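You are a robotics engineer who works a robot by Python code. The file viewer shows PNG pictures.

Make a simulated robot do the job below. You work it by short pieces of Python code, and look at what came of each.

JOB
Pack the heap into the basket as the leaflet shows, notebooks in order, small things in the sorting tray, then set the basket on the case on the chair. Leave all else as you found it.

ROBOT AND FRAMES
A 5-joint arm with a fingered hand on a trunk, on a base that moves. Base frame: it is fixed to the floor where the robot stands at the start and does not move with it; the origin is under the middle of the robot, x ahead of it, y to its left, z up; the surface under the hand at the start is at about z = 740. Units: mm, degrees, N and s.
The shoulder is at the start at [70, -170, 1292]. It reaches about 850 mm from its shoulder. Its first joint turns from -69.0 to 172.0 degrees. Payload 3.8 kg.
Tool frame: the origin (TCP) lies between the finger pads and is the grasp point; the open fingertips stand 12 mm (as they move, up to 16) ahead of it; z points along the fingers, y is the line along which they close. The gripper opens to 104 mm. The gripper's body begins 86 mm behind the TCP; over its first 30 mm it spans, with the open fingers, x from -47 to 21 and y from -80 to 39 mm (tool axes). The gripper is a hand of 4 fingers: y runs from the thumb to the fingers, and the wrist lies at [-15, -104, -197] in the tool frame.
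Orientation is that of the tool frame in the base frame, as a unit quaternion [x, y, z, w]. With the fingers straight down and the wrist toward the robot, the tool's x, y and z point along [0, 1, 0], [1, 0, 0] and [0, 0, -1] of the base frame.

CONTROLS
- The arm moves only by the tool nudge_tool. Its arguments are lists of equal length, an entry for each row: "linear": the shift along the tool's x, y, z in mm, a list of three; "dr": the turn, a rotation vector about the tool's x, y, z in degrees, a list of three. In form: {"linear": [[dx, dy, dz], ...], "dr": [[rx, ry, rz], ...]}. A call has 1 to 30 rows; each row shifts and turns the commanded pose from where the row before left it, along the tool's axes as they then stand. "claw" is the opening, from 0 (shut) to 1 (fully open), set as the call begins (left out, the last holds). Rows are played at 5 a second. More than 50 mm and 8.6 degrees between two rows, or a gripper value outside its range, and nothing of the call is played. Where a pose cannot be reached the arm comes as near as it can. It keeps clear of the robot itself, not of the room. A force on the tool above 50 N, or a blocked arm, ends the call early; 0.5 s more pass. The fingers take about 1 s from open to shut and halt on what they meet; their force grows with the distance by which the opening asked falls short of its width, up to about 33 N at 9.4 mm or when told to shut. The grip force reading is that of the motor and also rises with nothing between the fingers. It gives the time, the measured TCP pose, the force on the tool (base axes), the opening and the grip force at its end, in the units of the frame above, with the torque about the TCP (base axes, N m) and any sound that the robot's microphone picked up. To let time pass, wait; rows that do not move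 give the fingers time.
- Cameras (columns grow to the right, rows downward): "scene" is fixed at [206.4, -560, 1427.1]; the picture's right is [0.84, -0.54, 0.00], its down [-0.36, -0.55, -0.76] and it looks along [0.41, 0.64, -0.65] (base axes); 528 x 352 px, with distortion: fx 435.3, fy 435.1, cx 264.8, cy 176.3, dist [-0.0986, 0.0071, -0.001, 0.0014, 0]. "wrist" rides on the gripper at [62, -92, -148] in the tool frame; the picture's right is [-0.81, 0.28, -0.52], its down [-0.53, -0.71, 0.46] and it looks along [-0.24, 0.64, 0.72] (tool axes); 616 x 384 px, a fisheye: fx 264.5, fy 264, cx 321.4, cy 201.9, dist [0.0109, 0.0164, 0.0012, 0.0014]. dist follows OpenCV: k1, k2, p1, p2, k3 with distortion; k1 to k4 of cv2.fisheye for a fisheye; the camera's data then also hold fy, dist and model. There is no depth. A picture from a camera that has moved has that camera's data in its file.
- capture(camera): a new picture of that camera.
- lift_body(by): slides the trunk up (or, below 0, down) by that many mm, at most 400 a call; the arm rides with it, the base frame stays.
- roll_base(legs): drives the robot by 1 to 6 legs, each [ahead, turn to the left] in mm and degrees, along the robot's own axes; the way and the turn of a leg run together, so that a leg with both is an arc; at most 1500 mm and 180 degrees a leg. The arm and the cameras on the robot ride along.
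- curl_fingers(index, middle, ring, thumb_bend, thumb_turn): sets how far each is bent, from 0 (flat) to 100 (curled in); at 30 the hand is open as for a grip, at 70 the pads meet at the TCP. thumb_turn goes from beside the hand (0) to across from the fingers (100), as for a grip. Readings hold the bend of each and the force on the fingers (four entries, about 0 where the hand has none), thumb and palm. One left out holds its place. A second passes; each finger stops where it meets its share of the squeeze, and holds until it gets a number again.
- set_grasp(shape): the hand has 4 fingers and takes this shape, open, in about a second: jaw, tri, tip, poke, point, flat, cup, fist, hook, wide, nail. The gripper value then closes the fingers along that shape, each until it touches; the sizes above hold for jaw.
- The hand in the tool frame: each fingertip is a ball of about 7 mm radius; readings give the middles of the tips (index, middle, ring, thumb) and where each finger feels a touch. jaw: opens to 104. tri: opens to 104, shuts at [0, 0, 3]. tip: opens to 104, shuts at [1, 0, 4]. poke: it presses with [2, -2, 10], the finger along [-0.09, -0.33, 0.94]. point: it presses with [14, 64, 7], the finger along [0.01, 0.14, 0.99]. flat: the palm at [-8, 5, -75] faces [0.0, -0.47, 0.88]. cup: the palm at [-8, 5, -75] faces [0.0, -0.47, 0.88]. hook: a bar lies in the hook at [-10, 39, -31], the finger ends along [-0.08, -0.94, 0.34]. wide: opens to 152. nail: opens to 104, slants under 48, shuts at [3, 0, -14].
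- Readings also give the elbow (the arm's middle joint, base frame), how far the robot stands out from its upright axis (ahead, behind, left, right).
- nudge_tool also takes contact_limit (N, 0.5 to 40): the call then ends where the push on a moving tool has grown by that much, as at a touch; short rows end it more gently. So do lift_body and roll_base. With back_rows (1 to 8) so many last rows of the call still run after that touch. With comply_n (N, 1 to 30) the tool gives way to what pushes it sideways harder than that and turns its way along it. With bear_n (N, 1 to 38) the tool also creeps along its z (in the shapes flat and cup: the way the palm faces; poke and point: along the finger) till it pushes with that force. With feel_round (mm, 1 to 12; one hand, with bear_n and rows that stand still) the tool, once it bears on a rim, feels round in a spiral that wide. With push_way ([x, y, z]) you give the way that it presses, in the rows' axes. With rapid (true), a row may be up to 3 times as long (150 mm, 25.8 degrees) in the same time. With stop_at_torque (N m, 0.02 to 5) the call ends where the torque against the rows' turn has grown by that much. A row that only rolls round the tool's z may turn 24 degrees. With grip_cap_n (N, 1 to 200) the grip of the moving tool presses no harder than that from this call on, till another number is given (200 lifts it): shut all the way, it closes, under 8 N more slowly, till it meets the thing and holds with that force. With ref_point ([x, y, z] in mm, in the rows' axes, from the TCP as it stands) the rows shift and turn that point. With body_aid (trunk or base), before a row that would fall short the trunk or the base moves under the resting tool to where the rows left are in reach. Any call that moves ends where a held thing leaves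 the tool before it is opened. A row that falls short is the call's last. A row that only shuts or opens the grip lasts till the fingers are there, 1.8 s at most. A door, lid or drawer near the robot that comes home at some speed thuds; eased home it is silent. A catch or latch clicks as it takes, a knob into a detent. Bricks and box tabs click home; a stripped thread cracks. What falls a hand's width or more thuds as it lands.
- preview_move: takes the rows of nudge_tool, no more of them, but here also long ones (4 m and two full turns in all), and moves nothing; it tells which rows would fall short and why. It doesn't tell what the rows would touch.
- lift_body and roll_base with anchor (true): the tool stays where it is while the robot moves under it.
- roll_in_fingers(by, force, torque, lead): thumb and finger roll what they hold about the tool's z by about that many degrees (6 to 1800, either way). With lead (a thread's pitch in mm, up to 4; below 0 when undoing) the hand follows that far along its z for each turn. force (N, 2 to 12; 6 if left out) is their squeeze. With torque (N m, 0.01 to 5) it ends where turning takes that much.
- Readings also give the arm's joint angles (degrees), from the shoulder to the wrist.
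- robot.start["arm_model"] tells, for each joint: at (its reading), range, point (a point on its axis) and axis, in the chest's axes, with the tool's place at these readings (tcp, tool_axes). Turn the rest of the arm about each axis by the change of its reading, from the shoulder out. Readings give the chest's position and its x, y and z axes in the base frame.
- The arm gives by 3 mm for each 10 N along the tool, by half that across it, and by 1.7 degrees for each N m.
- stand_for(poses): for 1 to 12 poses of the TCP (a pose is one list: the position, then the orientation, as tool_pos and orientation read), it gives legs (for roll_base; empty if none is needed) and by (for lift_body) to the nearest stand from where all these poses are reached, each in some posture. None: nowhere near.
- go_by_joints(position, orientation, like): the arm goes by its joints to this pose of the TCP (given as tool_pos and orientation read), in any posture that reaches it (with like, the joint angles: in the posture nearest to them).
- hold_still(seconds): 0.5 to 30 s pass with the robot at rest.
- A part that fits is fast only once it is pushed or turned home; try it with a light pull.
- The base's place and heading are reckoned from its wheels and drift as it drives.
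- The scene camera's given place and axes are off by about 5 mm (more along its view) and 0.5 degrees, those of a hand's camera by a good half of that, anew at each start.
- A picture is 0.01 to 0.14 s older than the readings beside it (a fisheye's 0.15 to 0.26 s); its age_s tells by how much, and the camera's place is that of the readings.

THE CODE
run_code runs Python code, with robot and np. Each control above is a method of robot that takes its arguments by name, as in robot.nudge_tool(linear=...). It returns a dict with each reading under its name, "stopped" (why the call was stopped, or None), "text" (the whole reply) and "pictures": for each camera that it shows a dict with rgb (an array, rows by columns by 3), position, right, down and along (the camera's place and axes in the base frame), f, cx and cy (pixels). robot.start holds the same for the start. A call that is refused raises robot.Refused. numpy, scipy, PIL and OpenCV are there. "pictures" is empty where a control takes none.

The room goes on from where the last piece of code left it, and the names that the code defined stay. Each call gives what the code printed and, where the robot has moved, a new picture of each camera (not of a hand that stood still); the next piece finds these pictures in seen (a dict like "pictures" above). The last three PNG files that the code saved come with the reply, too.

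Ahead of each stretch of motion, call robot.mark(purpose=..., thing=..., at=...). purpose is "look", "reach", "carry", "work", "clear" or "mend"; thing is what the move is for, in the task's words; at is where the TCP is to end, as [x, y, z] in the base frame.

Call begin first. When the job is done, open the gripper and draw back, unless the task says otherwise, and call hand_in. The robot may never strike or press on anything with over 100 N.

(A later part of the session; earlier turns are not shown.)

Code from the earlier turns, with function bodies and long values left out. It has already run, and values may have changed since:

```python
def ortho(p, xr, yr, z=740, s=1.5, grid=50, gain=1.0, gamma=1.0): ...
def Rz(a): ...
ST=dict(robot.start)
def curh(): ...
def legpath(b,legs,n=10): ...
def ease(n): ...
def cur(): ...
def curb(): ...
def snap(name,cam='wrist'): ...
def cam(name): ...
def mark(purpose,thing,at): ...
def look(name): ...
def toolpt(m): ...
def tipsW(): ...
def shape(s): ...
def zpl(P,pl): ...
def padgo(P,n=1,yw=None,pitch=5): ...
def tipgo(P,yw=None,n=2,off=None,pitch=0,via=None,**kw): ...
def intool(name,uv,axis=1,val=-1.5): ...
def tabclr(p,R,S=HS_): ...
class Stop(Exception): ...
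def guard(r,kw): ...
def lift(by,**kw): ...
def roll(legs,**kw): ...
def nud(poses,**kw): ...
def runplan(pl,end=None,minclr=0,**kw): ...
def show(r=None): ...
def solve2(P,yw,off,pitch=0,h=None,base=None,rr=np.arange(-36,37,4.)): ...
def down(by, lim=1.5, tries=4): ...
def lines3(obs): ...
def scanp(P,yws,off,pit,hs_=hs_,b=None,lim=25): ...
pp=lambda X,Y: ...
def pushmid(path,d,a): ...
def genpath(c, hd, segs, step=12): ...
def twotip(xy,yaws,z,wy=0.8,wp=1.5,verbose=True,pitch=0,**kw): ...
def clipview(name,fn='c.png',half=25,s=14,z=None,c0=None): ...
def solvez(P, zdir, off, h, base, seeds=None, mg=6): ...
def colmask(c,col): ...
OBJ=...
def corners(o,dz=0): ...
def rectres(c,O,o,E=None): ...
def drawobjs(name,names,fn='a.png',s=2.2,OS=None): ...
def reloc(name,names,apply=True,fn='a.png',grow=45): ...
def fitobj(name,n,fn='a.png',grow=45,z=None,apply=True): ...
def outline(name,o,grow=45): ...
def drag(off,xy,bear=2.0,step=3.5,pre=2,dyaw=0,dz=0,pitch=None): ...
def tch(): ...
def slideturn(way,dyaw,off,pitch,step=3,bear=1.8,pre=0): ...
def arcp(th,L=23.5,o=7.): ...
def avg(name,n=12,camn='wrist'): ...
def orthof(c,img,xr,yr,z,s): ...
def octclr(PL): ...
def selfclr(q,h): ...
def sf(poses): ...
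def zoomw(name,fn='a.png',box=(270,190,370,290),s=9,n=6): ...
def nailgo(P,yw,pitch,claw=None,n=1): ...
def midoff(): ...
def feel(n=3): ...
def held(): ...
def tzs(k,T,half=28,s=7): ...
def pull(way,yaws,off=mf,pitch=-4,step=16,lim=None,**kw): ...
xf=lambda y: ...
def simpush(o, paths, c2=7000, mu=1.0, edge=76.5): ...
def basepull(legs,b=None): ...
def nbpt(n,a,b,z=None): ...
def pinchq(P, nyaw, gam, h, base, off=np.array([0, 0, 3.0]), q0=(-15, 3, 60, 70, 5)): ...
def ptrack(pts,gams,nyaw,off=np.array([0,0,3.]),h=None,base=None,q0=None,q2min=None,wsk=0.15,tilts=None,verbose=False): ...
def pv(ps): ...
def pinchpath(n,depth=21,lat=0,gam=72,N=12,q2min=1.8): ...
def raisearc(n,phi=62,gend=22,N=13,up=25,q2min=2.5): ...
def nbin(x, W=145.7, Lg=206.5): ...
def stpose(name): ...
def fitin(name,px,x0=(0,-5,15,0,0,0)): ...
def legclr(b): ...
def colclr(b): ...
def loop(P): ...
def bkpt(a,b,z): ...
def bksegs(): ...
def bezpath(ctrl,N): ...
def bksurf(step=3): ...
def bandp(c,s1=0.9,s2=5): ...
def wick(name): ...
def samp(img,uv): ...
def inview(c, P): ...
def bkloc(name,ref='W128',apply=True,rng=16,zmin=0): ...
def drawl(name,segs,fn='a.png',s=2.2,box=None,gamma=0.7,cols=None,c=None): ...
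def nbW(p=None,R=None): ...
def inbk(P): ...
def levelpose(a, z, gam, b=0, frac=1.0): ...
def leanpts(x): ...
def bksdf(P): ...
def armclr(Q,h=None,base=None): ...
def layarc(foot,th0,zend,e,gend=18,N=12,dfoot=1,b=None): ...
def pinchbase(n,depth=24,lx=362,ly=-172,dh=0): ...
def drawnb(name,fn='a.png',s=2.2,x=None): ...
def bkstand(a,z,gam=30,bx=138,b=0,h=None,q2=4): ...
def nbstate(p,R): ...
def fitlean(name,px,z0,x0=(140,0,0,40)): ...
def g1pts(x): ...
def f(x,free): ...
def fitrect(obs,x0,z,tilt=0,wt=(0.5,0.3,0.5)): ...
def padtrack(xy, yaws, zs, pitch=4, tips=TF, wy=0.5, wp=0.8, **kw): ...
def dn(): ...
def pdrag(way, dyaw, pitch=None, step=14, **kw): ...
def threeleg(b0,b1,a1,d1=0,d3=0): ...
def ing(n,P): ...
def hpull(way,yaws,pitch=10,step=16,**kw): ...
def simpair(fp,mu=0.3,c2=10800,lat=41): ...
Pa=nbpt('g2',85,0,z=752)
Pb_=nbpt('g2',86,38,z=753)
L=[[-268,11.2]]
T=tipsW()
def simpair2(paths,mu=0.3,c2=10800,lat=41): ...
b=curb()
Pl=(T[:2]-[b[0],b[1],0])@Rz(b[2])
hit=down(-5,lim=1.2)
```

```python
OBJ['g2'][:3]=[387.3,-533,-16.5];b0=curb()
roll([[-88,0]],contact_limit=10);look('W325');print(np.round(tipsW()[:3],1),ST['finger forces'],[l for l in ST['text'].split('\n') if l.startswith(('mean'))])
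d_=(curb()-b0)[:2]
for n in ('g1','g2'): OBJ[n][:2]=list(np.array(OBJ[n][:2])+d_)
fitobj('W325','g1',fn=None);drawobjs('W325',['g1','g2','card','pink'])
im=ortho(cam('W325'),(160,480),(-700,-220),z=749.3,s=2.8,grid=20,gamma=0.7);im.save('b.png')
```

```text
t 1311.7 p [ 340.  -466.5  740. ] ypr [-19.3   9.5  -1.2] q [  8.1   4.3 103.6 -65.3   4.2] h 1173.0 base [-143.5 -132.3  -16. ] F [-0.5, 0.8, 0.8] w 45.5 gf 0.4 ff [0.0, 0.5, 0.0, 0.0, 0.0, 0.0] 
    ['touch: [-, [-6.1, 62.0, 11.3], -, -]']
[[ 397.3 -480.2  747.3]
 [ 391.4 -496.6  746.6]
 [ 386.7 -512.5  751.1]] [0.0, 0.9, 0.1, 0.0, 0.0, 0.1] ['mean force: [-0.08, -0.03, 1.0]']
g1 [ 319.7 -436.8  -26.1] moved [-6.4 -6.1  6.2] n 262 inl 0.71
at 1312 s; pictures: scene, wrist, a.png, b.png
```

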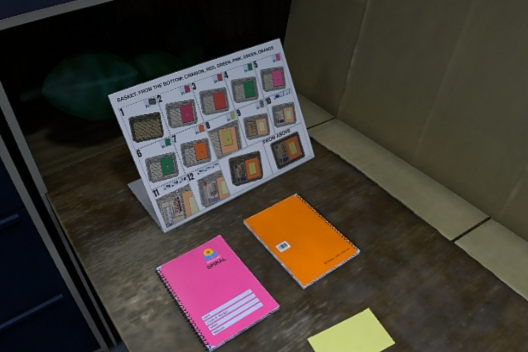

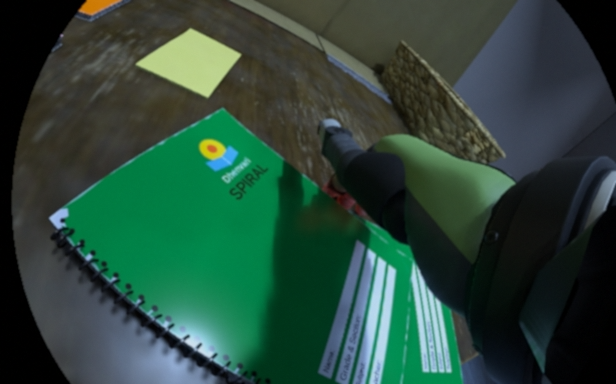

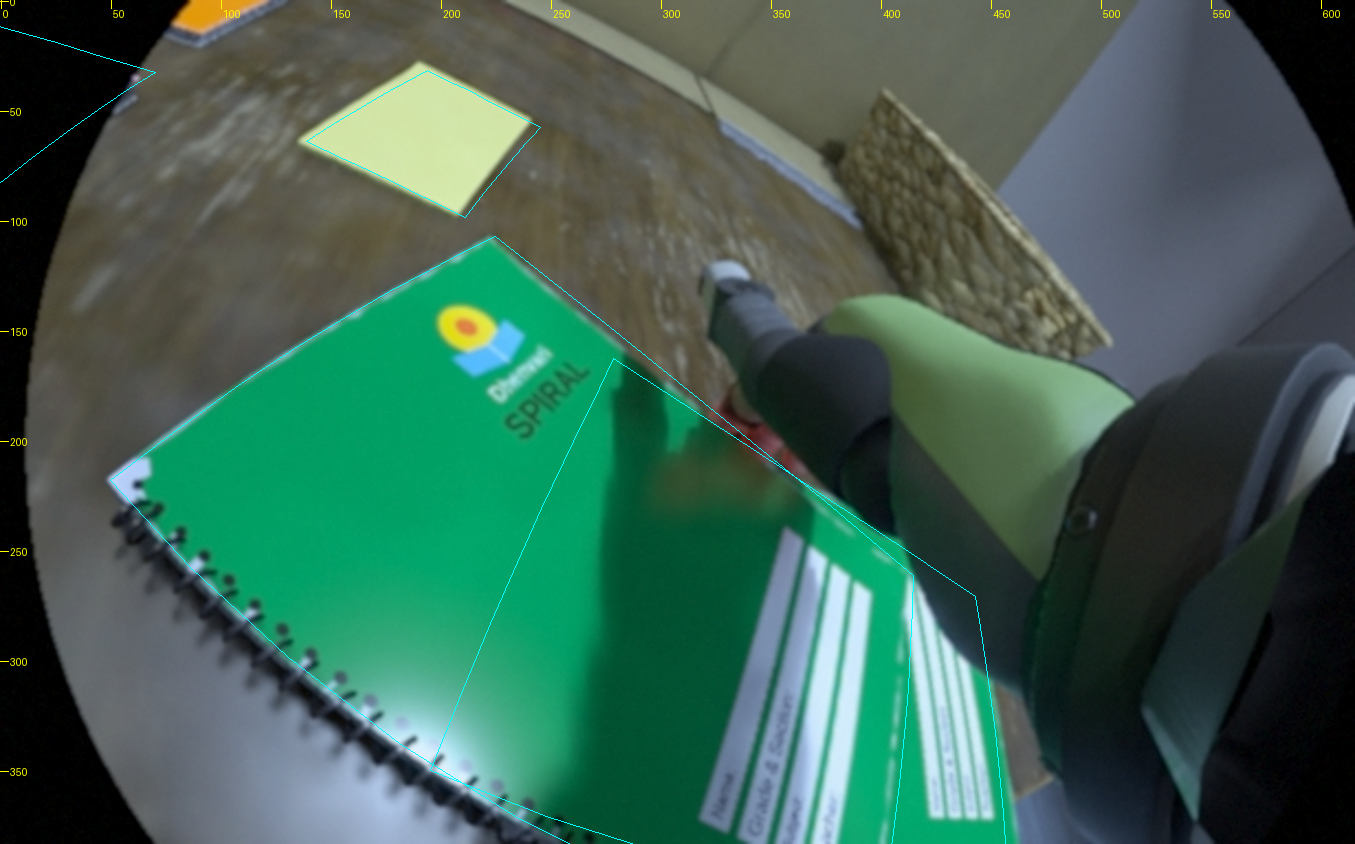

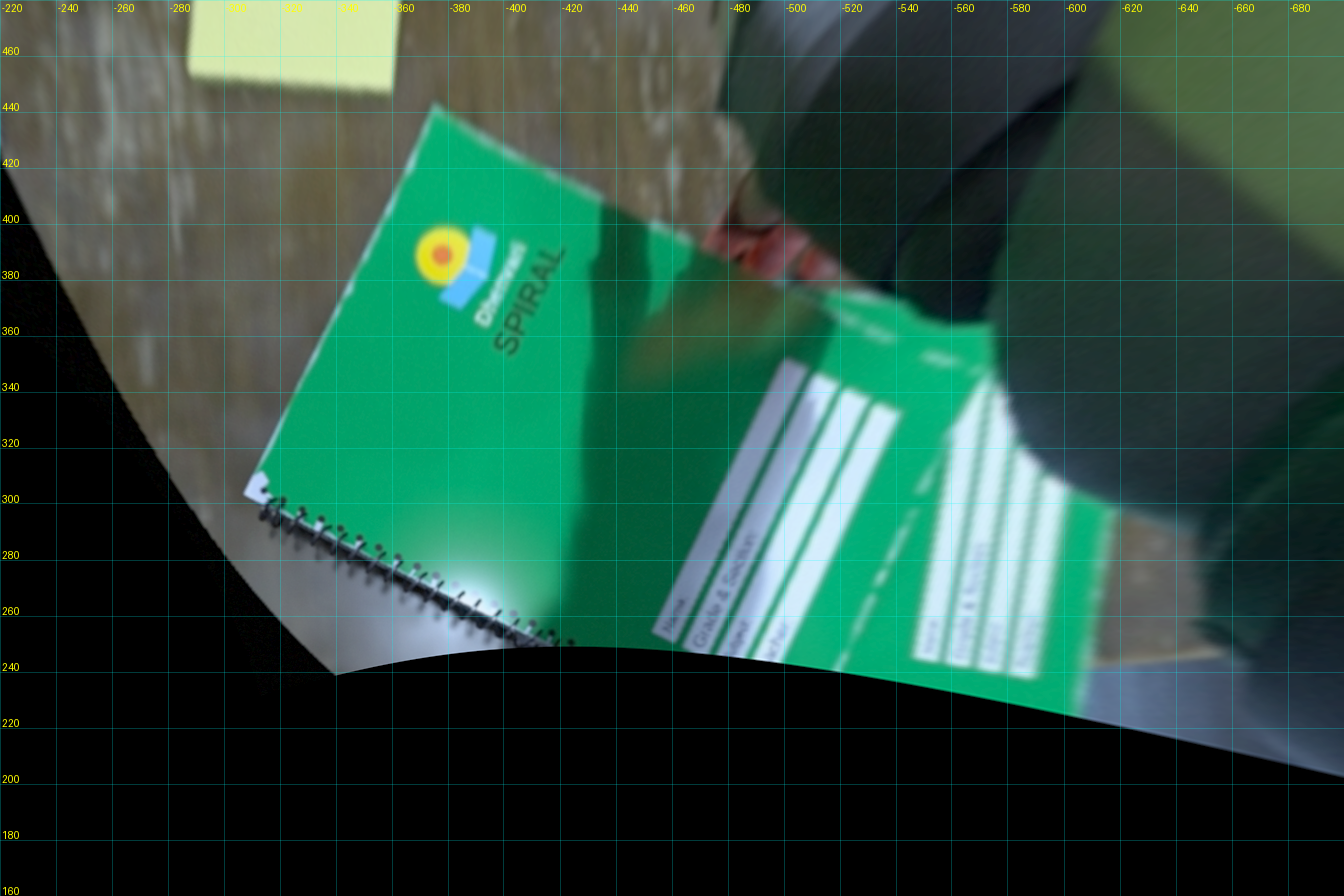

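```python
OBJ['g2'][:3]=[303.7,-514.9,-10];TJ=np.array(ST['fingertips'][:3]);mj=TJ[1].copy();print(TJ,[ing('g2',t).round(1) for t in tipsW()[:3]])
P0=toolpt(mj);d_=Rz(171)@[1.,0,0]
hpull([P0+d_*42+[0,0,0.3]],[-18],step=11);snap('W326')
for n in ('g1','g2'): OBJ[n][:2]=list(np.array(OBJ[n][:2])+d_[:2]*39)
fitobj('W326','g1',fn=None);drawobjs('W326',['g1','g2','card'])
im=ortho(cam('W326'),(160,480),(-700,-220),z=749.3,s=2.8,grid=20,gamma=0.7);im.save('b.png')
```

```text
[[  6.1  58.7   2.9]
 [-11.3  58.5   3.9]
 [-27.9  60.    0. ]] [array([86.1, 50.4]), array([83.2, 33.2]), array([81.3, 16.8])]
end [-18.   10.   -3.1] [  1.   6. 112. -66.   4.]
5 rows: every row is in reach
t 1313.7 p [ 299.3 -462.3  739.4] ypr [-17.8  10.   -3.1] q [  1.    5.6 111.6 -65.6   3.4] h 1173.0 base [-143.3 -132.2  -16. ] F [0.8, 0.7, 0.7] w 46.0 gf 0.3 ff [0.9, 0.0, 0.0, 0.0, 0.1, 0.0] 
    ['touch: [[5.8, 51.4, 2.3], -, -, -]']
[[355.1, -475.1, 746.1], [351.5, -491.2, 746.4], [347.9, -505.6, 751.8]] [1.3, 0.1, 0.0, 0.1, 0.1, 0.0] ['mean force: [0.71, -0.11, 0.29]'] [[-0.0, -7.0, -2.0], None, None, None]
g1 [ 284.6 -426.6  -28.1] moved [ 3.5  4.1 -2. ] n 261 inl 0.81
at 1314 s; pictures: scene, wrist, a.png, b.png
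```

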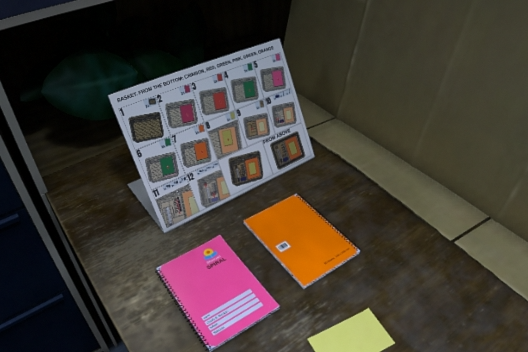

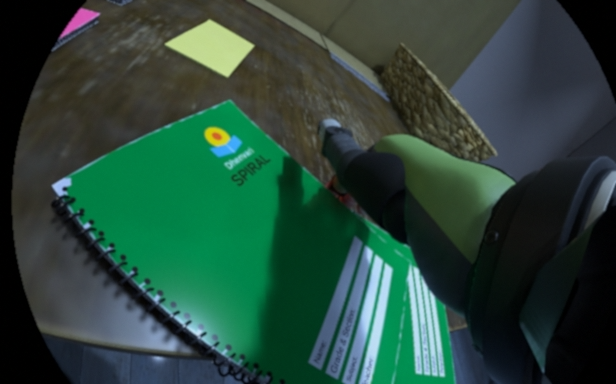

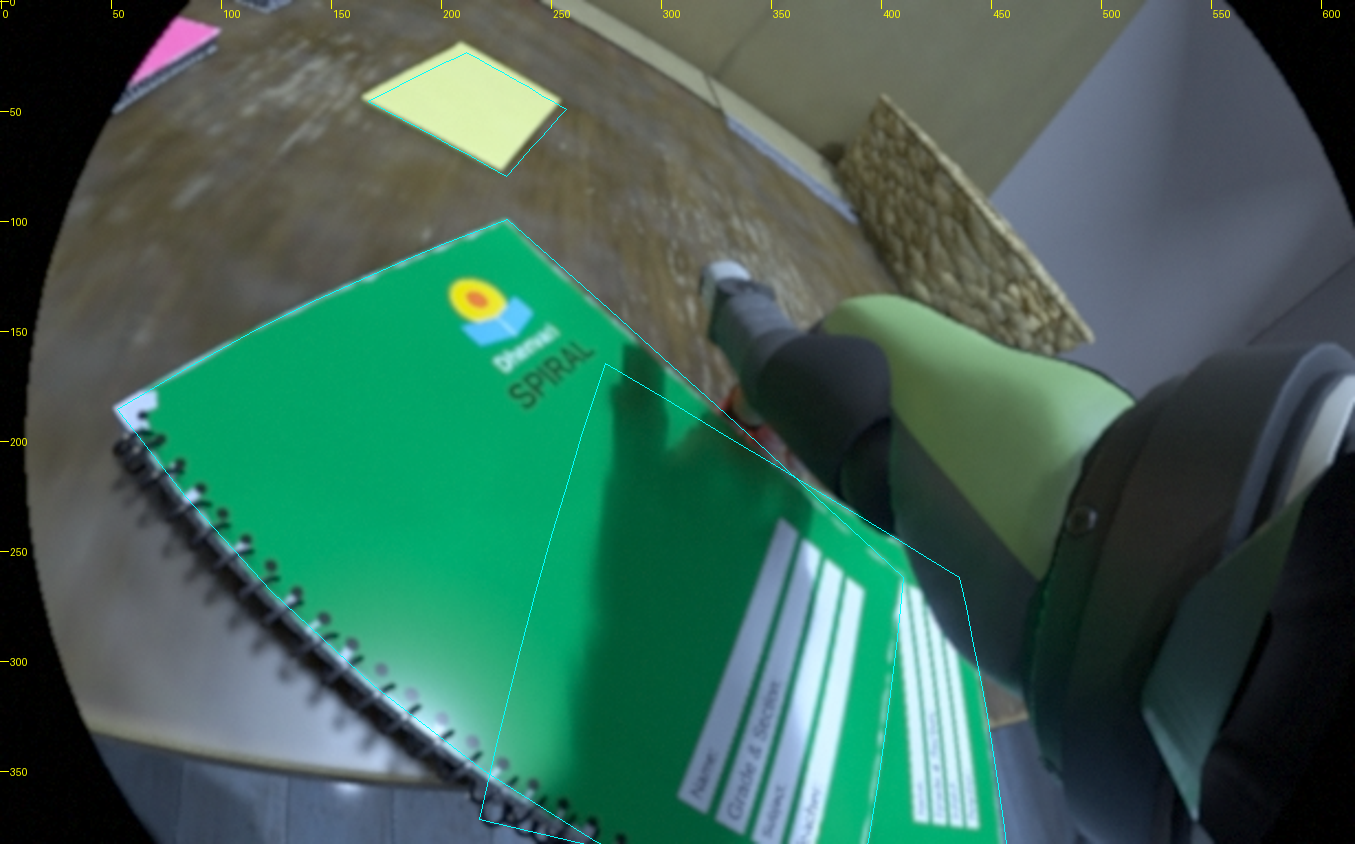

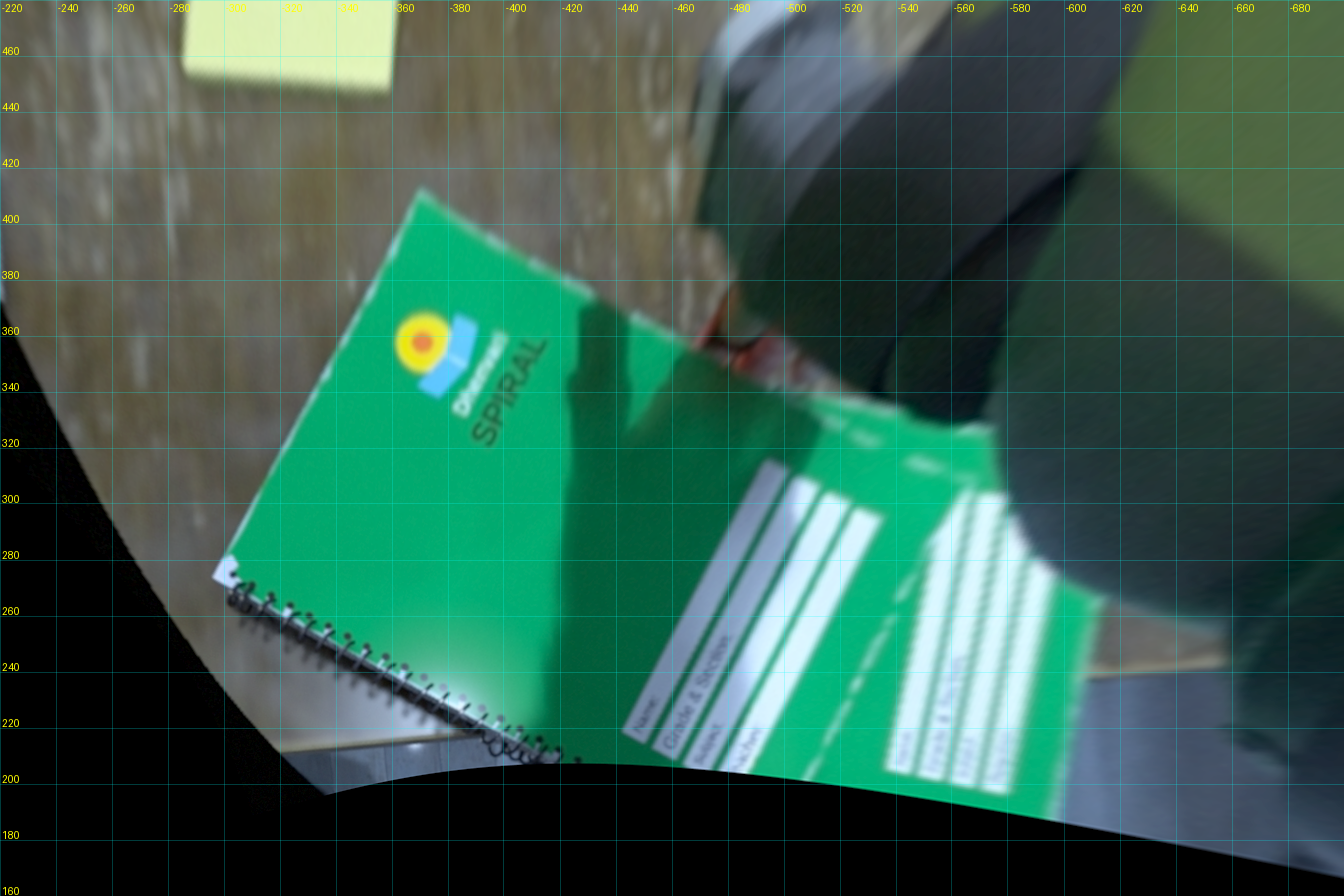

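```python
OBJ['g2'][:3]=[265.8,-507.7,-12.3];P0=toolpt(mj);d_=Rz(170)@[1.,0,0];P1=P0+d_*6
for n in ('g1','g2'): OBJ[n][:2]=list(np.array(OBJ[n][:2])+d_[:2]*5)
Pa=nbpt('g1',89,-15,z=P0[2]+5);Pb_=nbpt('g1',87,48,z=P0[2]+8.5);e_=Rz(164)@[1.,0,0]
for c2 in (5500,9000):
  for Ls in (40,55,65):
    fp=Pb_[:2]+np.outer(np.arange(0,Ls+1,1),e_[:2]);paths=np.stack([fp,fp+(Rz(-18)@[-2,17.4,0])[:2]],1);x=simpush(OBJ['g1'],paths,c2=c2,mu=0.3,edge=79);pp_=x[:2]-53*(Rz(x[2])@[1.,0,0])[:2]
    print(c2,Ls,x.round(1),'margin',round(x[0]-xf(x[1])),'on g2',ing('g2',x).round(),'pinch pt in g2',ing('g2',pp_).round())
way=[P1,Pa,Pb_,Pb_+e_*45]
hpull(way,[-18,-18,-16,-16],step=14);snap('W327');OBJ['g1'][:3]=[258,-420,-16];fitobj('W327','g1',fn=None);drawobjs('W327',['g1','g2','card'])
im=ortho(cam('W327'),(140,460),(-700,-220),z=749.3,s=2.8,grid=20,gamma=0.7);im.save('b.png');print(ing('g2',OBJ['g1']))
```

```text
5500 40 [ 252.3 -422.7  -18.1] margin 26 on g2 [-26.  80.] pinch pt in g2 [-79.  86.]
5500 55 [ 240.2 -422.8  -14.4] margin 14 on g2 [-38.  78.] pinch pt in g2 [-91.  80.]
5500 65 [ 232.1 -423.2  -12. ] margin 6 on g2 [-46.  76.] pinch pt in g2 [-99.  75.]
9000 40 [ 249.7 -421.6  -21. ] margin 24 on g2 [-29.  81.] pinch pt in g2 [-81.  89.]
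9000 55 [ 236.9 -420.9  -18.3] margin 11 on g2 [-42.  79.] pinch pt in g2 [-94.  84.]
9000 65 [ 228.3 -420.8  -16.5] margin 2 on g2 [-50.  77.] pinch pt in g2 [-103.   81.]
end [-16.   10.    3.3] [ -5.  -4. 120. -68.  -1.]
11 rows: every row is in reach
t 1317.0 p [ 281.4 -385.5  749.9] ypr [-16.    9.8   3.3] q [ -4.6  -4.2 119.6 -68.3  -1.2] h 1173.1 base [-143.3 -132.2  -16. ] F [0.7, 0.5, 0.4] w 46.6 gf 0.3 ff [0.7, 0.0, 0.0, 0.1, 0.0, 0.1] 
    ['touch: [[5.9, 48.5, 4.1], -, -, -]']
[[330.5, -394.2, 753.6], [335.0, -412.3, 755.3], [332.2, -427.4, 759.0]] [0.5, 0.1, 0.0, 0.1, 0.0, 0.0] ['mean force: [1.02, -0.07, -0.07]'] [[-0.0, -7.0, -2.0], None, None, None]
g1 [ 244.5 -417.8  -14.8] moved [-13.5   2.2   1.2] n 154 inl 0.75
[-35.   83.5]
at 1318 s; pictures: scene, wrist, a.png, b.png
```

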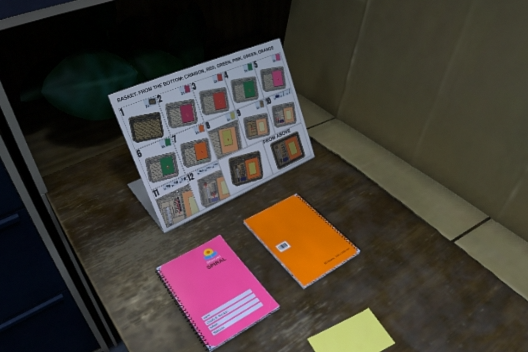

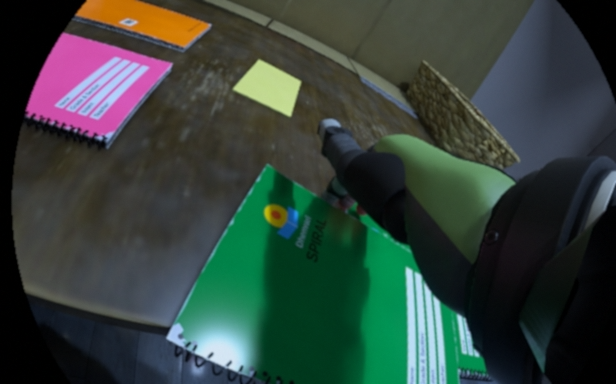

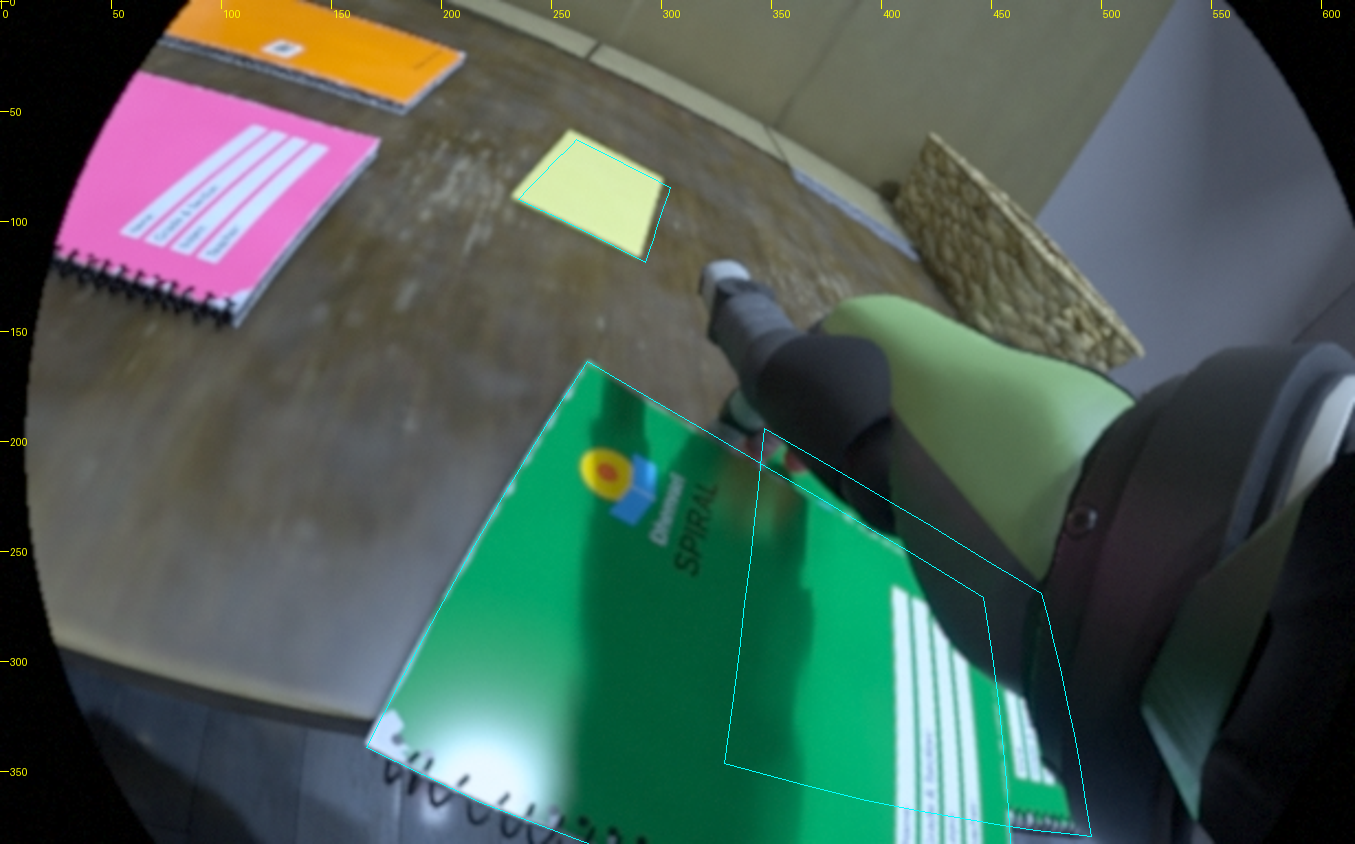

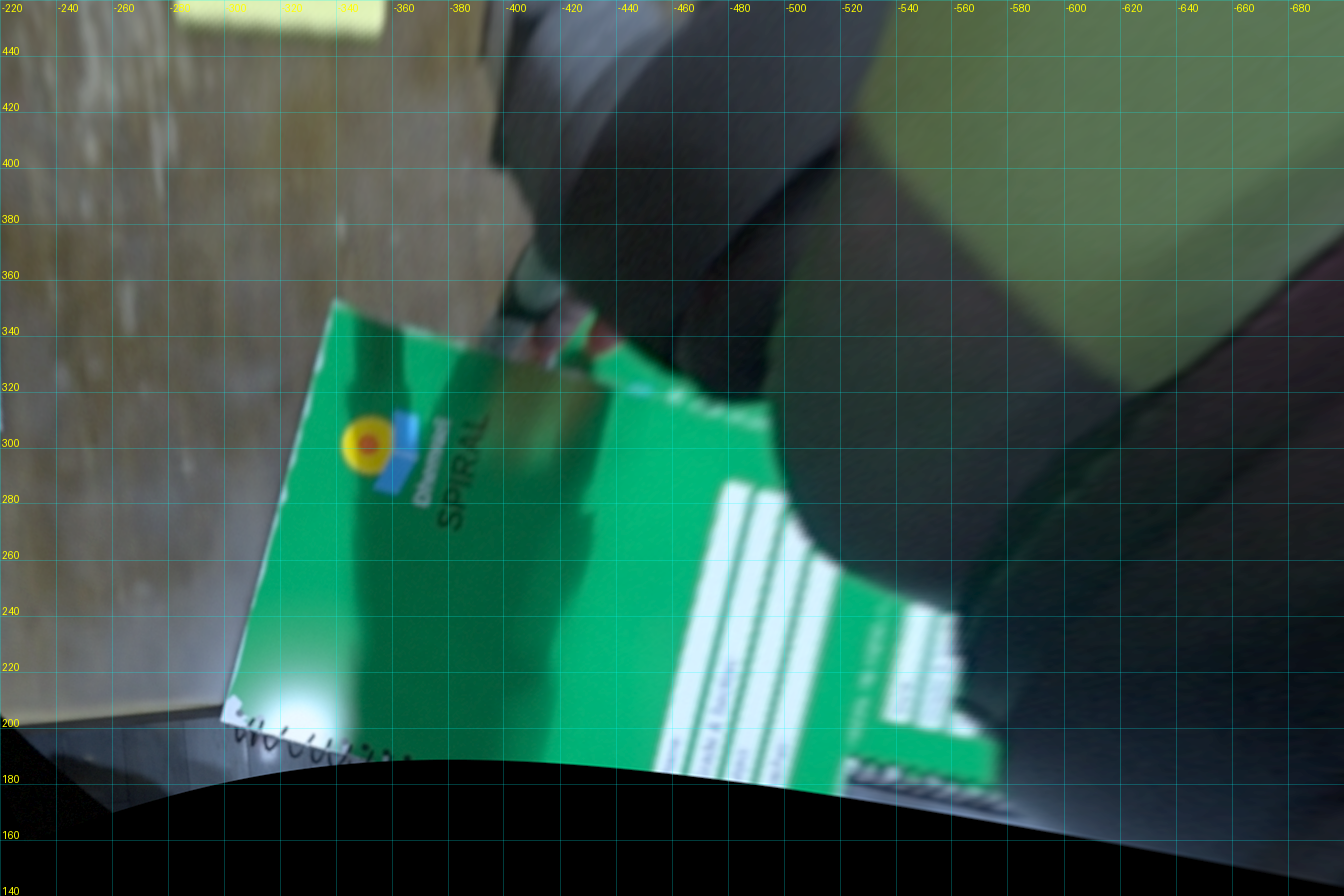

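```python
P0=toolpt(mj);hpull([P0+e_*9,P0+e_*7+[0,0,4]],[-16,-16],step=6)
OBJ['g1'][:2]=list(np.array(OBJ['g1'][:2])+e_[:2]*7)
mark('reach','green notebook',nbpt('g1',-52,0))
lift(1297-curh());shape('tri');look('W328');fitobj('W328','g1',fn=None);drawobjs('W328',['g1','g2','card','pink','orange']);print(ing('g2',OBJ['g1']),pinchbase('g1',21),curb())
im=ortho(cam('W328'),(140,460),(-700,-220),z=757.8,s=2.8,grid=20,gamma=0.7);im.save('b.png')
```

```text
end [-16.   10.1   3.3] [ -6.  -4. 121. -68.  -2.]
4 rows: every row is in reach
t 1318.8 p [ 275.8 -383.1  755.1] ypr [-15.9  10.2   3.4] q [ -5.7  -4.4 121.3 -68.4  -1.6] h 1173.1 base [-143.3 -132.3  -16. ] F [0.3, 0.3, 0.1] w 47.2 gf 0.1 ff [0.0, 0.0, 0.1, 0.1, 0.0, 0.1] 
[[331.4, -392.9, 761.7], [328.8, -409.7, 760.7], [325.9, -424.8, 764.4]] [0.0, 0.1, 0.0, 0.0, 0.0, 0.1] ['mean force: [-0.33, -0.12, -0.04]'] [[-1.0, -14.0, -1.0], None, None, None]
t 1321.4 p [ 273.6 -384.   875.4] ypr [-15.9  10.2   3.4] q [ -5.9  -4.3 121.1 -68.1  -1.5] h 1295.6 base [-141.8 -132.5  -16. ] F [-0.1, -0.4, -0.4] w 46.3 gf 0.1 ff [0.1, 0.0, 0.0, 0.0, 0.0, 0.1] 
t 1322.3 p [ 275.5 -383.8  877. ] ypr [-15.9  10.2   3.4] q [ -5.8  -4.4 121.2 -68.2  -1.6] h 1295.6 base [-142.  -132.3  -16. ] F [0.4, 0.4, -0.2] w 98.4 gf 0.0 ff [0.1, 0.1, 0.0, 0.0, 0.1, 0.1] 
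g1 [ 244.  -418.9  -13. ] moved [ 6.2 -3.1  1.8] n 115 inl 0.62
[-35.2  82.3] [-120.7 -158.2  -13. ] [-141.9 -132.3  -16. ]
at 1323 s; pictures: scene, wrist, a.png, b.png
```

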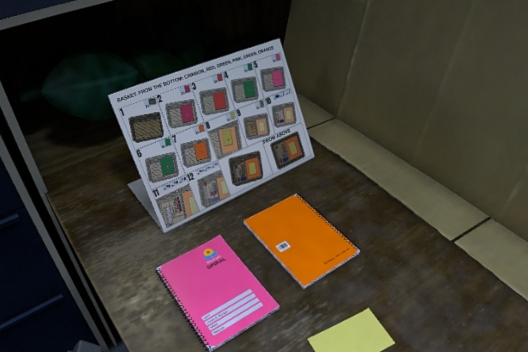

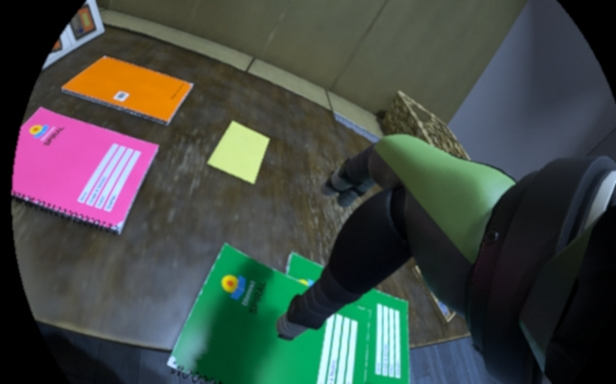

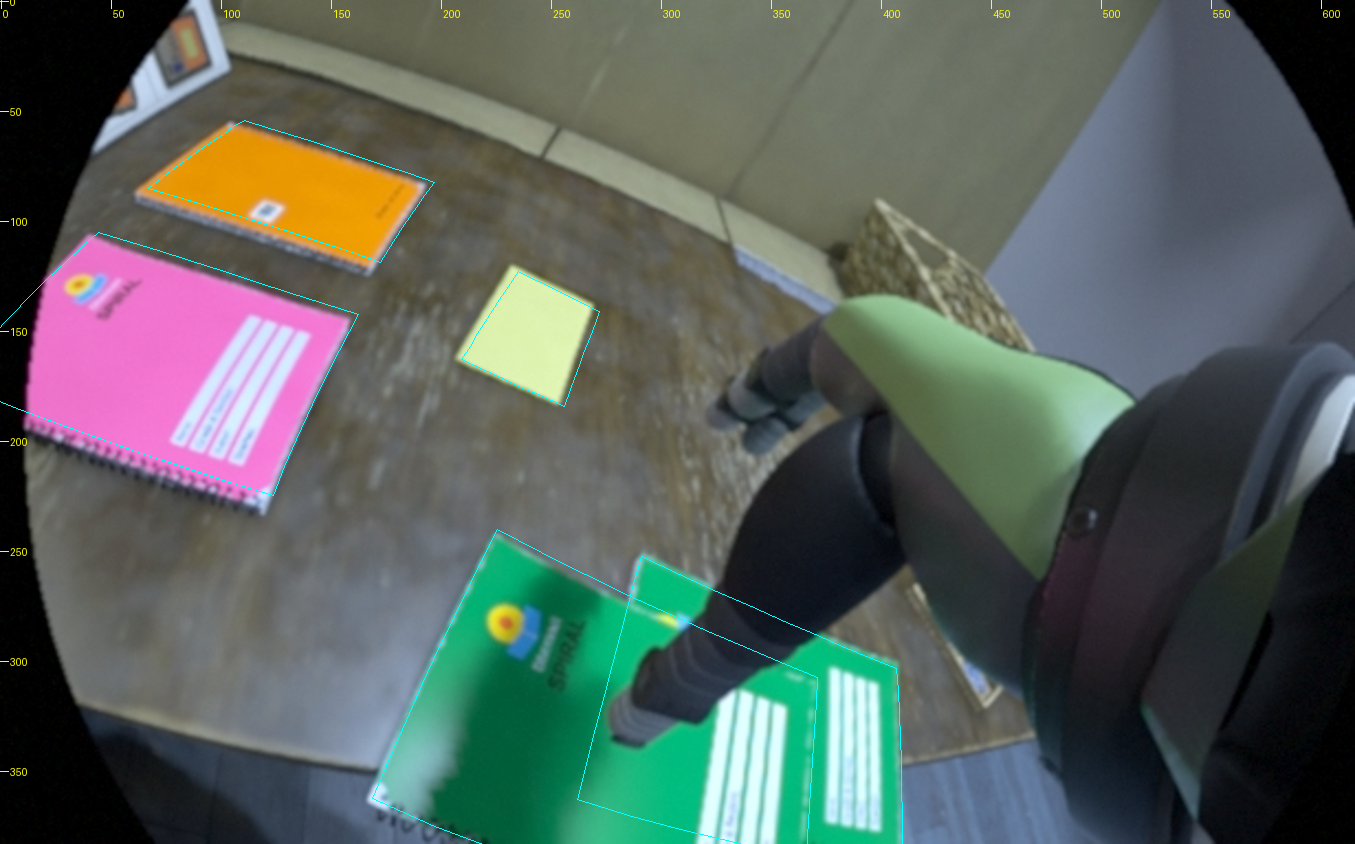

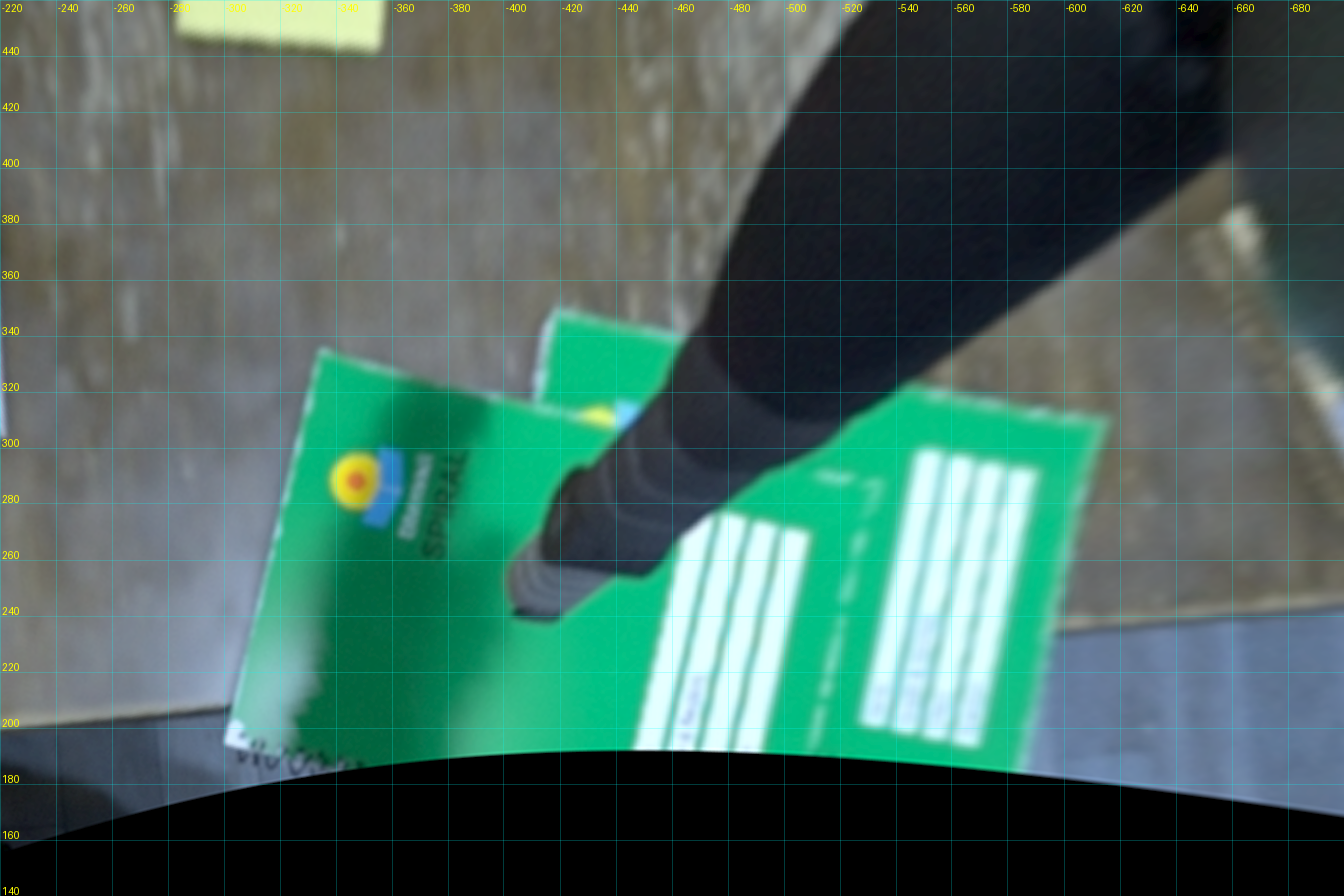

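```python
OBJ['g1']=[240.7,-417.4,-13.6,145.7,206.5,757.8,'green']
def pinchall(n,depth=21,lat=0,gam=72,N=17,q2min=2.5,show=True):
    o=OBJ[n];fw=Rz(o[2])@[1.,0,0];PP=nbpt(n,-73+depth,lat);P1=nbpt(n,-73+6,lat,z=PP[2]+55);P0=toolpt([0,0,3]);R0=cur()[1];g0=np.degrees(np.arctan2(R0[:,2]@fw,-R0[2,2]))
    u=np.linspace(0,1,40)[:,None];A=(1-u)**2*P0+2*u*(1-u)*(P1+[0,0,max(20,(P0[2]-P1[2])*0.6)])+u**2*P1;gA=g0+(30-g0)*u[:,0]
    t=np.linspace(0,1,41)[1:];B=P1+(PP-P1)*t[:,None];B[:,2]=P1[2]+(PP[2]-P1[2])*t**1.1;B-=np.outer(np.sin(np.pi*t)*6,fw);gB=30+(gam-30)*t
    X=np.c_[np.vstack([A,B]),np.r_[gA,gB]];S=np.r_[0,np.cumsum(np.linalg.norm(np.diff(X,axis=0)*[1,1,1,4],axis=1))];s=np.array(ease(N))*S[-1];X=np.stack([np.interp(s,S,X[:,k]) for k in range(4)],1)
    ps,Q=ptrack(X[:,:3],X[:,3],o[2],q2min=q2min);E_=nbpt(n,-73,0)
    if show:
        for (p,R),q in zip(ps,Q):
            T=np.array([p+R@m for m in ([0,-58,2],[0,-62,-25],[8,58,3])])-E_;print(q.round(),[(round(a@fw),round(a[2])) for a in T],'tilt',round(np.degrees(np.arcsin(R[2,0])),1),'skew',round(np.degrees(np.arcsin(-R[:,0]@fw)),1))
    return ps
ps=pinchall('g1',20);pv(ps)
```

```text
[  11.    0.  111. -113.   86.] [(86, 153), (83, 177), (106, 85)] tilt 8.7 skew -81.2
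[   8.    1.  113. -113.   90.] [(75, 148), (71, 172), (90, 81)] tilt 8.7 skew -81.1
[   5.    1.  116. -113.   95.] [(62, 142), (57, 166), (68, 75)] tilt 8.2 skew -79.3
[   1.    2.  118. -113.  101.] [(52, 135), (46, 159), (46, 67)] tilt 7.4 skew -74.5
[  -1.    3.  120. -113.  110.] [(44, 127), (37, 150), (24, 58)] tilt 6.2 skew -67.1
[  -4.    3.  120. -113.  119.] [(39, 116), (30, 140), (3, 47)] tilt 4.7 skew -58.8
[  -5.    2.  119. -112.  130.] [(38, 103), (29, 127), (-15, 34)] tilt 2.8 skew -47.9
[  -6.    2.  117. -111.  136.] [(40, 89), (30, 114), (-23, 21)] tilt 1.9 skew -41.7
[  -8.    2.  118. -106.  139.] [(39, 86), (27, 109), (-24, 13)] tilt 3.7 skew -38.6
[ -11.    2.  118. -100.  142.] [(38, 82), (24, 104), (-23, 5)] tilt 5.5 skew -35.4
[-14.   2. 118. -94. 145.] [(37, 77), (22, 99), (-22, -4)] tilt 7.2 skew -32.2
[-16.   1. 117. -87. 148.] [(36, 73), (19, 94), (-19, -13)] tilt 8.6 skew -28.8
[-19.   1. 116. -79. 151.] [(36, 69), (17, 88), (-15, -22)] tilt 9.8 skew -25.4
[-21.   1. 115. -71. 154.] [(36, 64), (16, 82), (-10, -31)] tilt 10.8 skew -22.2
[-23.   1. 112. -62. 156.] [(36, 59), (14, 75), (-4, -40)] tilt 11.5 skew -19.1
[-24.   1. 110. -55. 158.] [(36, 55), (13, 69), (2, -48)] tilt 11.8 skew -16.7
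[-24.   0. 108. -51. 159.] [(36, 53), (13, 66), (5, -51)] tilt 12.0 skew -15.6
31 rows: would fall short: row 1, 2, 3, 4, 5, 7, 14, 17, 23, 24, 25, 26, 27, 28, 29, 30 (row 1: the arm can't take that pose from this posture; short by 2.0 mm and 4.0 degrees; the last pose is in reach with the trunk moved by 50.0 mm; with body_aid the robot looks for a place from which the rows are in reach)
at 1323 s; pictures: scene, wrist
```

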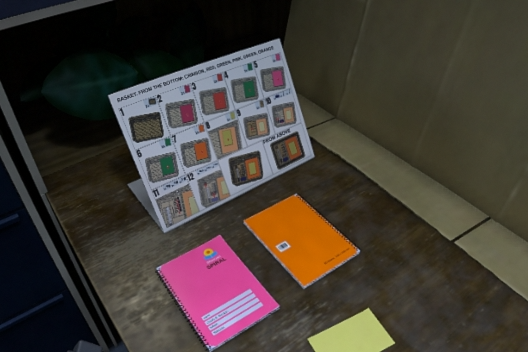

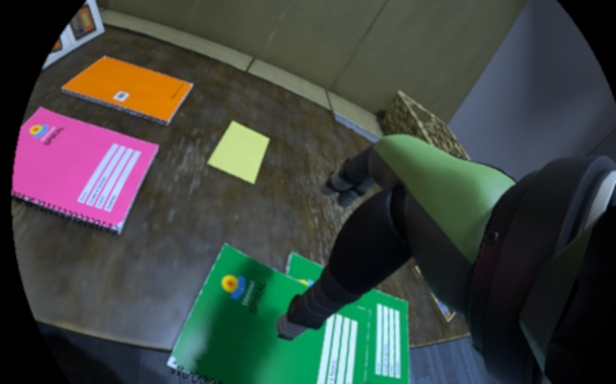

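```python
ps=pinchall('g1',20,q2min=None);pv(ps)
```

```text
[ -7.  -4. 122. -67.  -6.] [(35, 108), (26, 134), (149, 130)] tilt 0.0 skew 1.1
[-11.  -3. 124. -63.  -5.] [(22, 102), (12, 128), (135, 127)] tilt -0.0 skew 0.0
[-16.  -2. 125. -58.  -3.] [(5, 94), (-6, 119), (118, 123)] tilt -0.0 skew -1.2
[-21.  -1. 126. -51.  -1.] [(-10, 84), (-22, 109), (101, 118)] tilt -0.0 skew -2.0
[-25.   1. 125. -43.   1.] [(-25, 73), (-37, 97), (85, 111)] tilt -0.0 skew -2.4
[-29.   3. 123. -34.   3.] [(-36, 59), (-50, 82), (71, 104)] tilt -0.0 skew -2.3
[-32.   4. 120. -25.   4.] [(-43, 43), (-59, 65), (61, 94)] tilt -0.0 skew -1.8
[-33.   4. 115. -15.   4.] [(-45, 26), (-62, 47), (56, 84)] tilt -0.0 skew -1.4
[-33.   4. 110.  -4.   4.] [(-42, 16), (-61, 35), (53, 83)] tilt -0.0 skew -1.0
[-33.   4. 105.   6.   4.] [(-39, 5), (-60, 23), (49, 81)] tilt -0.0 skew -0.7
[-32.   4.  99.  16.   3.] [(-35, -5), (-58, 11), (46, 78)] tilt -0.0 skew -0.6
[-30.   4.  92.  26.   3.] [(-30, -15), (-54, -1), (44, 74)] tilt 0.0 skew -0.6
[-28.   3.  84.  36.   3.] [(-24, -25), (-49, -13), (42, 71)] tilt 0.0 skew -0.6
[-24.   3.  75.  47.   3.] [(-17, -35), (-43, -25), (40, 66)] tilt 0.0 skew -0.8
[-20.   3.  65.  57.   2.] [(-9, -44), (-35, -37), (39, 62)] tilt 0.0 skew -0.9
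[-15.   2.  56.  67.   2.] [(-2, -51), (-29, -46), (38, 57)] tilt 0.0 skew -1.1
[-13.   2.  50.  72.   2.] [(1, -55), (-26, -50), (38, 55)] tilt 0.0 skew -1.1
17 rows: would fall short: row 4, 5, 6, 7, 8, 9, 10, 11, 12, 13, 14, 15, 16, 17 (row 4: the arm would meet the robot's body; short by 11.0 mm and 1.0 degrees; another posture of the arm reaches the last pose; with body_aid the robot looks for a place from which the rows are in reach)
at 1323 s; pictures: scene, wrist
```

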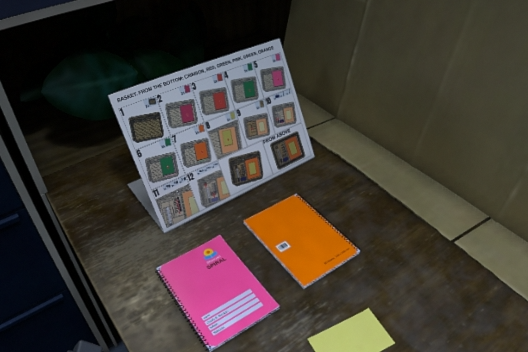

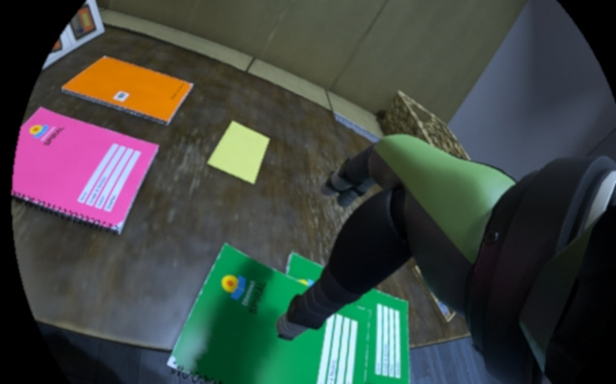

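```python
def pinchall(n,depth=21,lat=0,gam=72,N=17,q2min=None,show=True):
    o=OBJ[n];fw=Rz(o[2])@[1.,0,0];PP=nbpt(n,-73+depth,lat);P1=nbpt(n,-73+6,lat,z=PP[2]+55);P0=toolpt([0,0,3]);R0=cur()[1];g0=np.degrees(np.arctan2(R0[:,2]@fw,-R0[2,2]))
    u=np.linspace(0,1,40)[:,None];A=(1-u)**2*P0+2*u*(1-u)*(P1+[0,0,max(20,(P0[2]-P1[2])*0.6)])+u**2*P1;gA=g0+(30-g0)*u[:,0]
    lf=Rz(o[2])@[0,1.,0];l0=(P0-P1)@lf
    if l0>0: A+=np.outer(l0*np.clip(1-u[:,0]/0.3,0,1)**2-(A-P1)@lf,lf)
    t=np.linspace(0,1,41)[1:];B=P1+(PP-P1)*t[:,None];B[:,2]=P1[2]+(PP[2]-P1[2])*t**1.1;B-=np.outer(np.sin(np.pi*t)*6,fw);gB=30+(gam-30)*t
    X=np.c_[np.vstack([A,B]),np.r_[gA,gB]];S=np.r_[0,np.cumsum(np.linalg.norm(np.diff(X,axis=0)*[1,1,1,4],axis=1))];s=np.array(ease(N))*S[-1];X=np.stack([np.interp(s,S,X[:,k]) for k in range(4)],1)
    ps,Q=ptrack(X[:,:3],X[:,3],o[2],q2min=q2min);E_=nbpt(n,-73,0)
    if show:
        for (p,R),q in zip(ps,Q):
            T=np.array([p+R@m for m in ([0,-58,2],[0,-62,-25],[8,58,3])])-E_;print(q.round(1),[(round(a@fw),round(a[2])) for a in T],'tilt',round(np.degrees(np.arcsin(R[2,0])),1),'skew',round(np.degrees(np.arcsin(-R[:,0]@fw)),1))
    return ps
ps=pinchall('g1',20);pv(ps)
```

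```text
[ -6.9  -3.8 121.9 -67.3  -5.1] [(37, 109), (28, 135), (151, 130)] tilt 0.0 skew 0.7
[ -9.6  -1.4 123.2 -64.7  -2.1] [(27, 105), (18, 130), (141, 128)] tilt -0.0 skew -1.2
[-13.6   1.3 124.6 -60.3   1.5] [(13, 98), (3, 123), (126, 125)] tilt -0.1 skew -2.9
[-18.4   3.2 125.6 -54.1   3.6] [(-3, 89), (-15, 114), (109, 120)] tilt -0.1 skew -3.4
[-23.3   3.7 125.5 -46.3   3.9] [(-19, 77), (-32, 102), (91, 114)] tilt -0.0 skew -3.0
[-27.7   4.2 124.  -37.3   4.2] [(-33, 64), (-47, 87), (75, 106)] tilt -0.0 skew -2.5
[-31.    4.5 120.9 -27.3   4.2] [(-42, 48), (-57, 70), (63, 97)] tilt -0.0 skew -1.9
[-32.5   4.5 116.  -17.    4. ] [(-45, 29), (-62, 51), (57, 85)] tilt -0.0 skew -1.5
[-33.2   4.5 111.2  -6.4   3.8] [(-43, 18), (-61, 38), (53, 83)] tilt -0.0 skew -1.1
[-33.1   4.3 105.7   4.3   3.6] [(-40, 7), (-60, 25), (50, 81)] tilt -0.0 skew -0.8
[-32.2   4.1  99.5  14.8   3.4] [(-36, -3), (-58, 13), (47, 78)] tilt -0.0 skew -0.6
[-30.4   3.7  92.6  25.2   3.1] [(-31, -14), (-54, 0), (44, 75)] tilt -0.0 skew -0.6
[-27.8   3.3  84.8  35.6   2.9] [(-25, -24), (-49, -12), (42, 71)] tilt 0.0 skew -0.6
[-24.4   2.9  76.   46.1   2.6] [(-17, -34), (-43, -24), (40, 67)] tilt 0.0 skew -0.7
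[-20.    2.6  65.7  57.    2.4] [(-9, -44), (-36, -36), (39, 62)] tilt 0.0 skew -0.9
[-15.6   2.3  56.   66.4   2.2] [(-2, -51), (-29, -46), (38, 57)] tilt 0.0 skew -1.0
[-12.9   2.2  50.2  71.6   2.1] [(1, -55), (-26, -50), (38, 55)] tilt 0.0 skew -1.1
17 rows: every row is in reach
at 1323 s; pictures: scene, wrist
```

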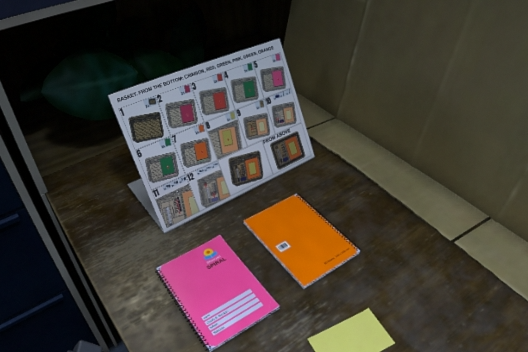

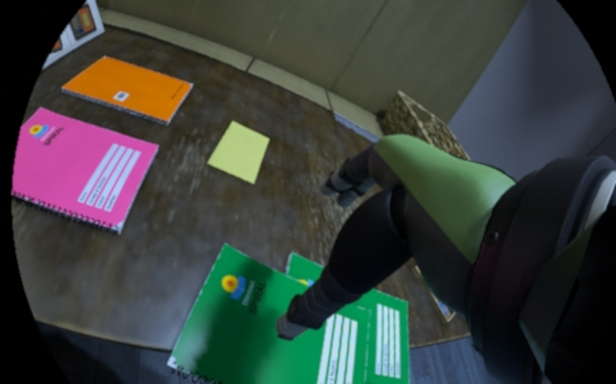

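```python
nud(ps[:13],grip_cap_n=22);nud(ps[13:],claw=0.4);look('W329');drawobjs('W329',['g1','g2']);print(toolpt([0,0,3]),nbpt('g1',-53,0),ST['fingertips'],ST['finger forces'])
```

```text
t 1325.8 p [ 177.3 -400.7  777.8] ypr [-14.1  55.7  -0.2] q [-27.6   3.3  84.3  36.1   2.7] h 1295.6 base [-141.6 -132.4  -16. ] F [-0.5, 0.4, -0.8] w 101.7 gf 0.1 ff [0.0, 0.1, 0.0, 0.1, 0.0, 0.0] 
t 1327.1 p [ 184.4 -403.2  754.9] ypr [-14.7  72.1   0.1] q [-13.    2.3  50.3  71.8   2.3] h 1295.6 base [-142.1 -132.2  -16. ] F [-0.2, -0.3, 0.1] w 44.2 gf 0.1 ff [0.0, 0.0, 0.1, 0.0, 0.0, 0.1] 
[ 187.3 -403.9  754.1] [ 189.2 -404.9  753.6] [[8.7, 28.0, 3.8], [-9.3, 28.0, 4.5], [-24.4, -7.0, -55.1], [0.3, -28.4, 3.5]] [0.0, 0.0, 0.1, 0.0, 0.0, 0.0]
at 1328 s; pictures: scene, wrist, a.png
```

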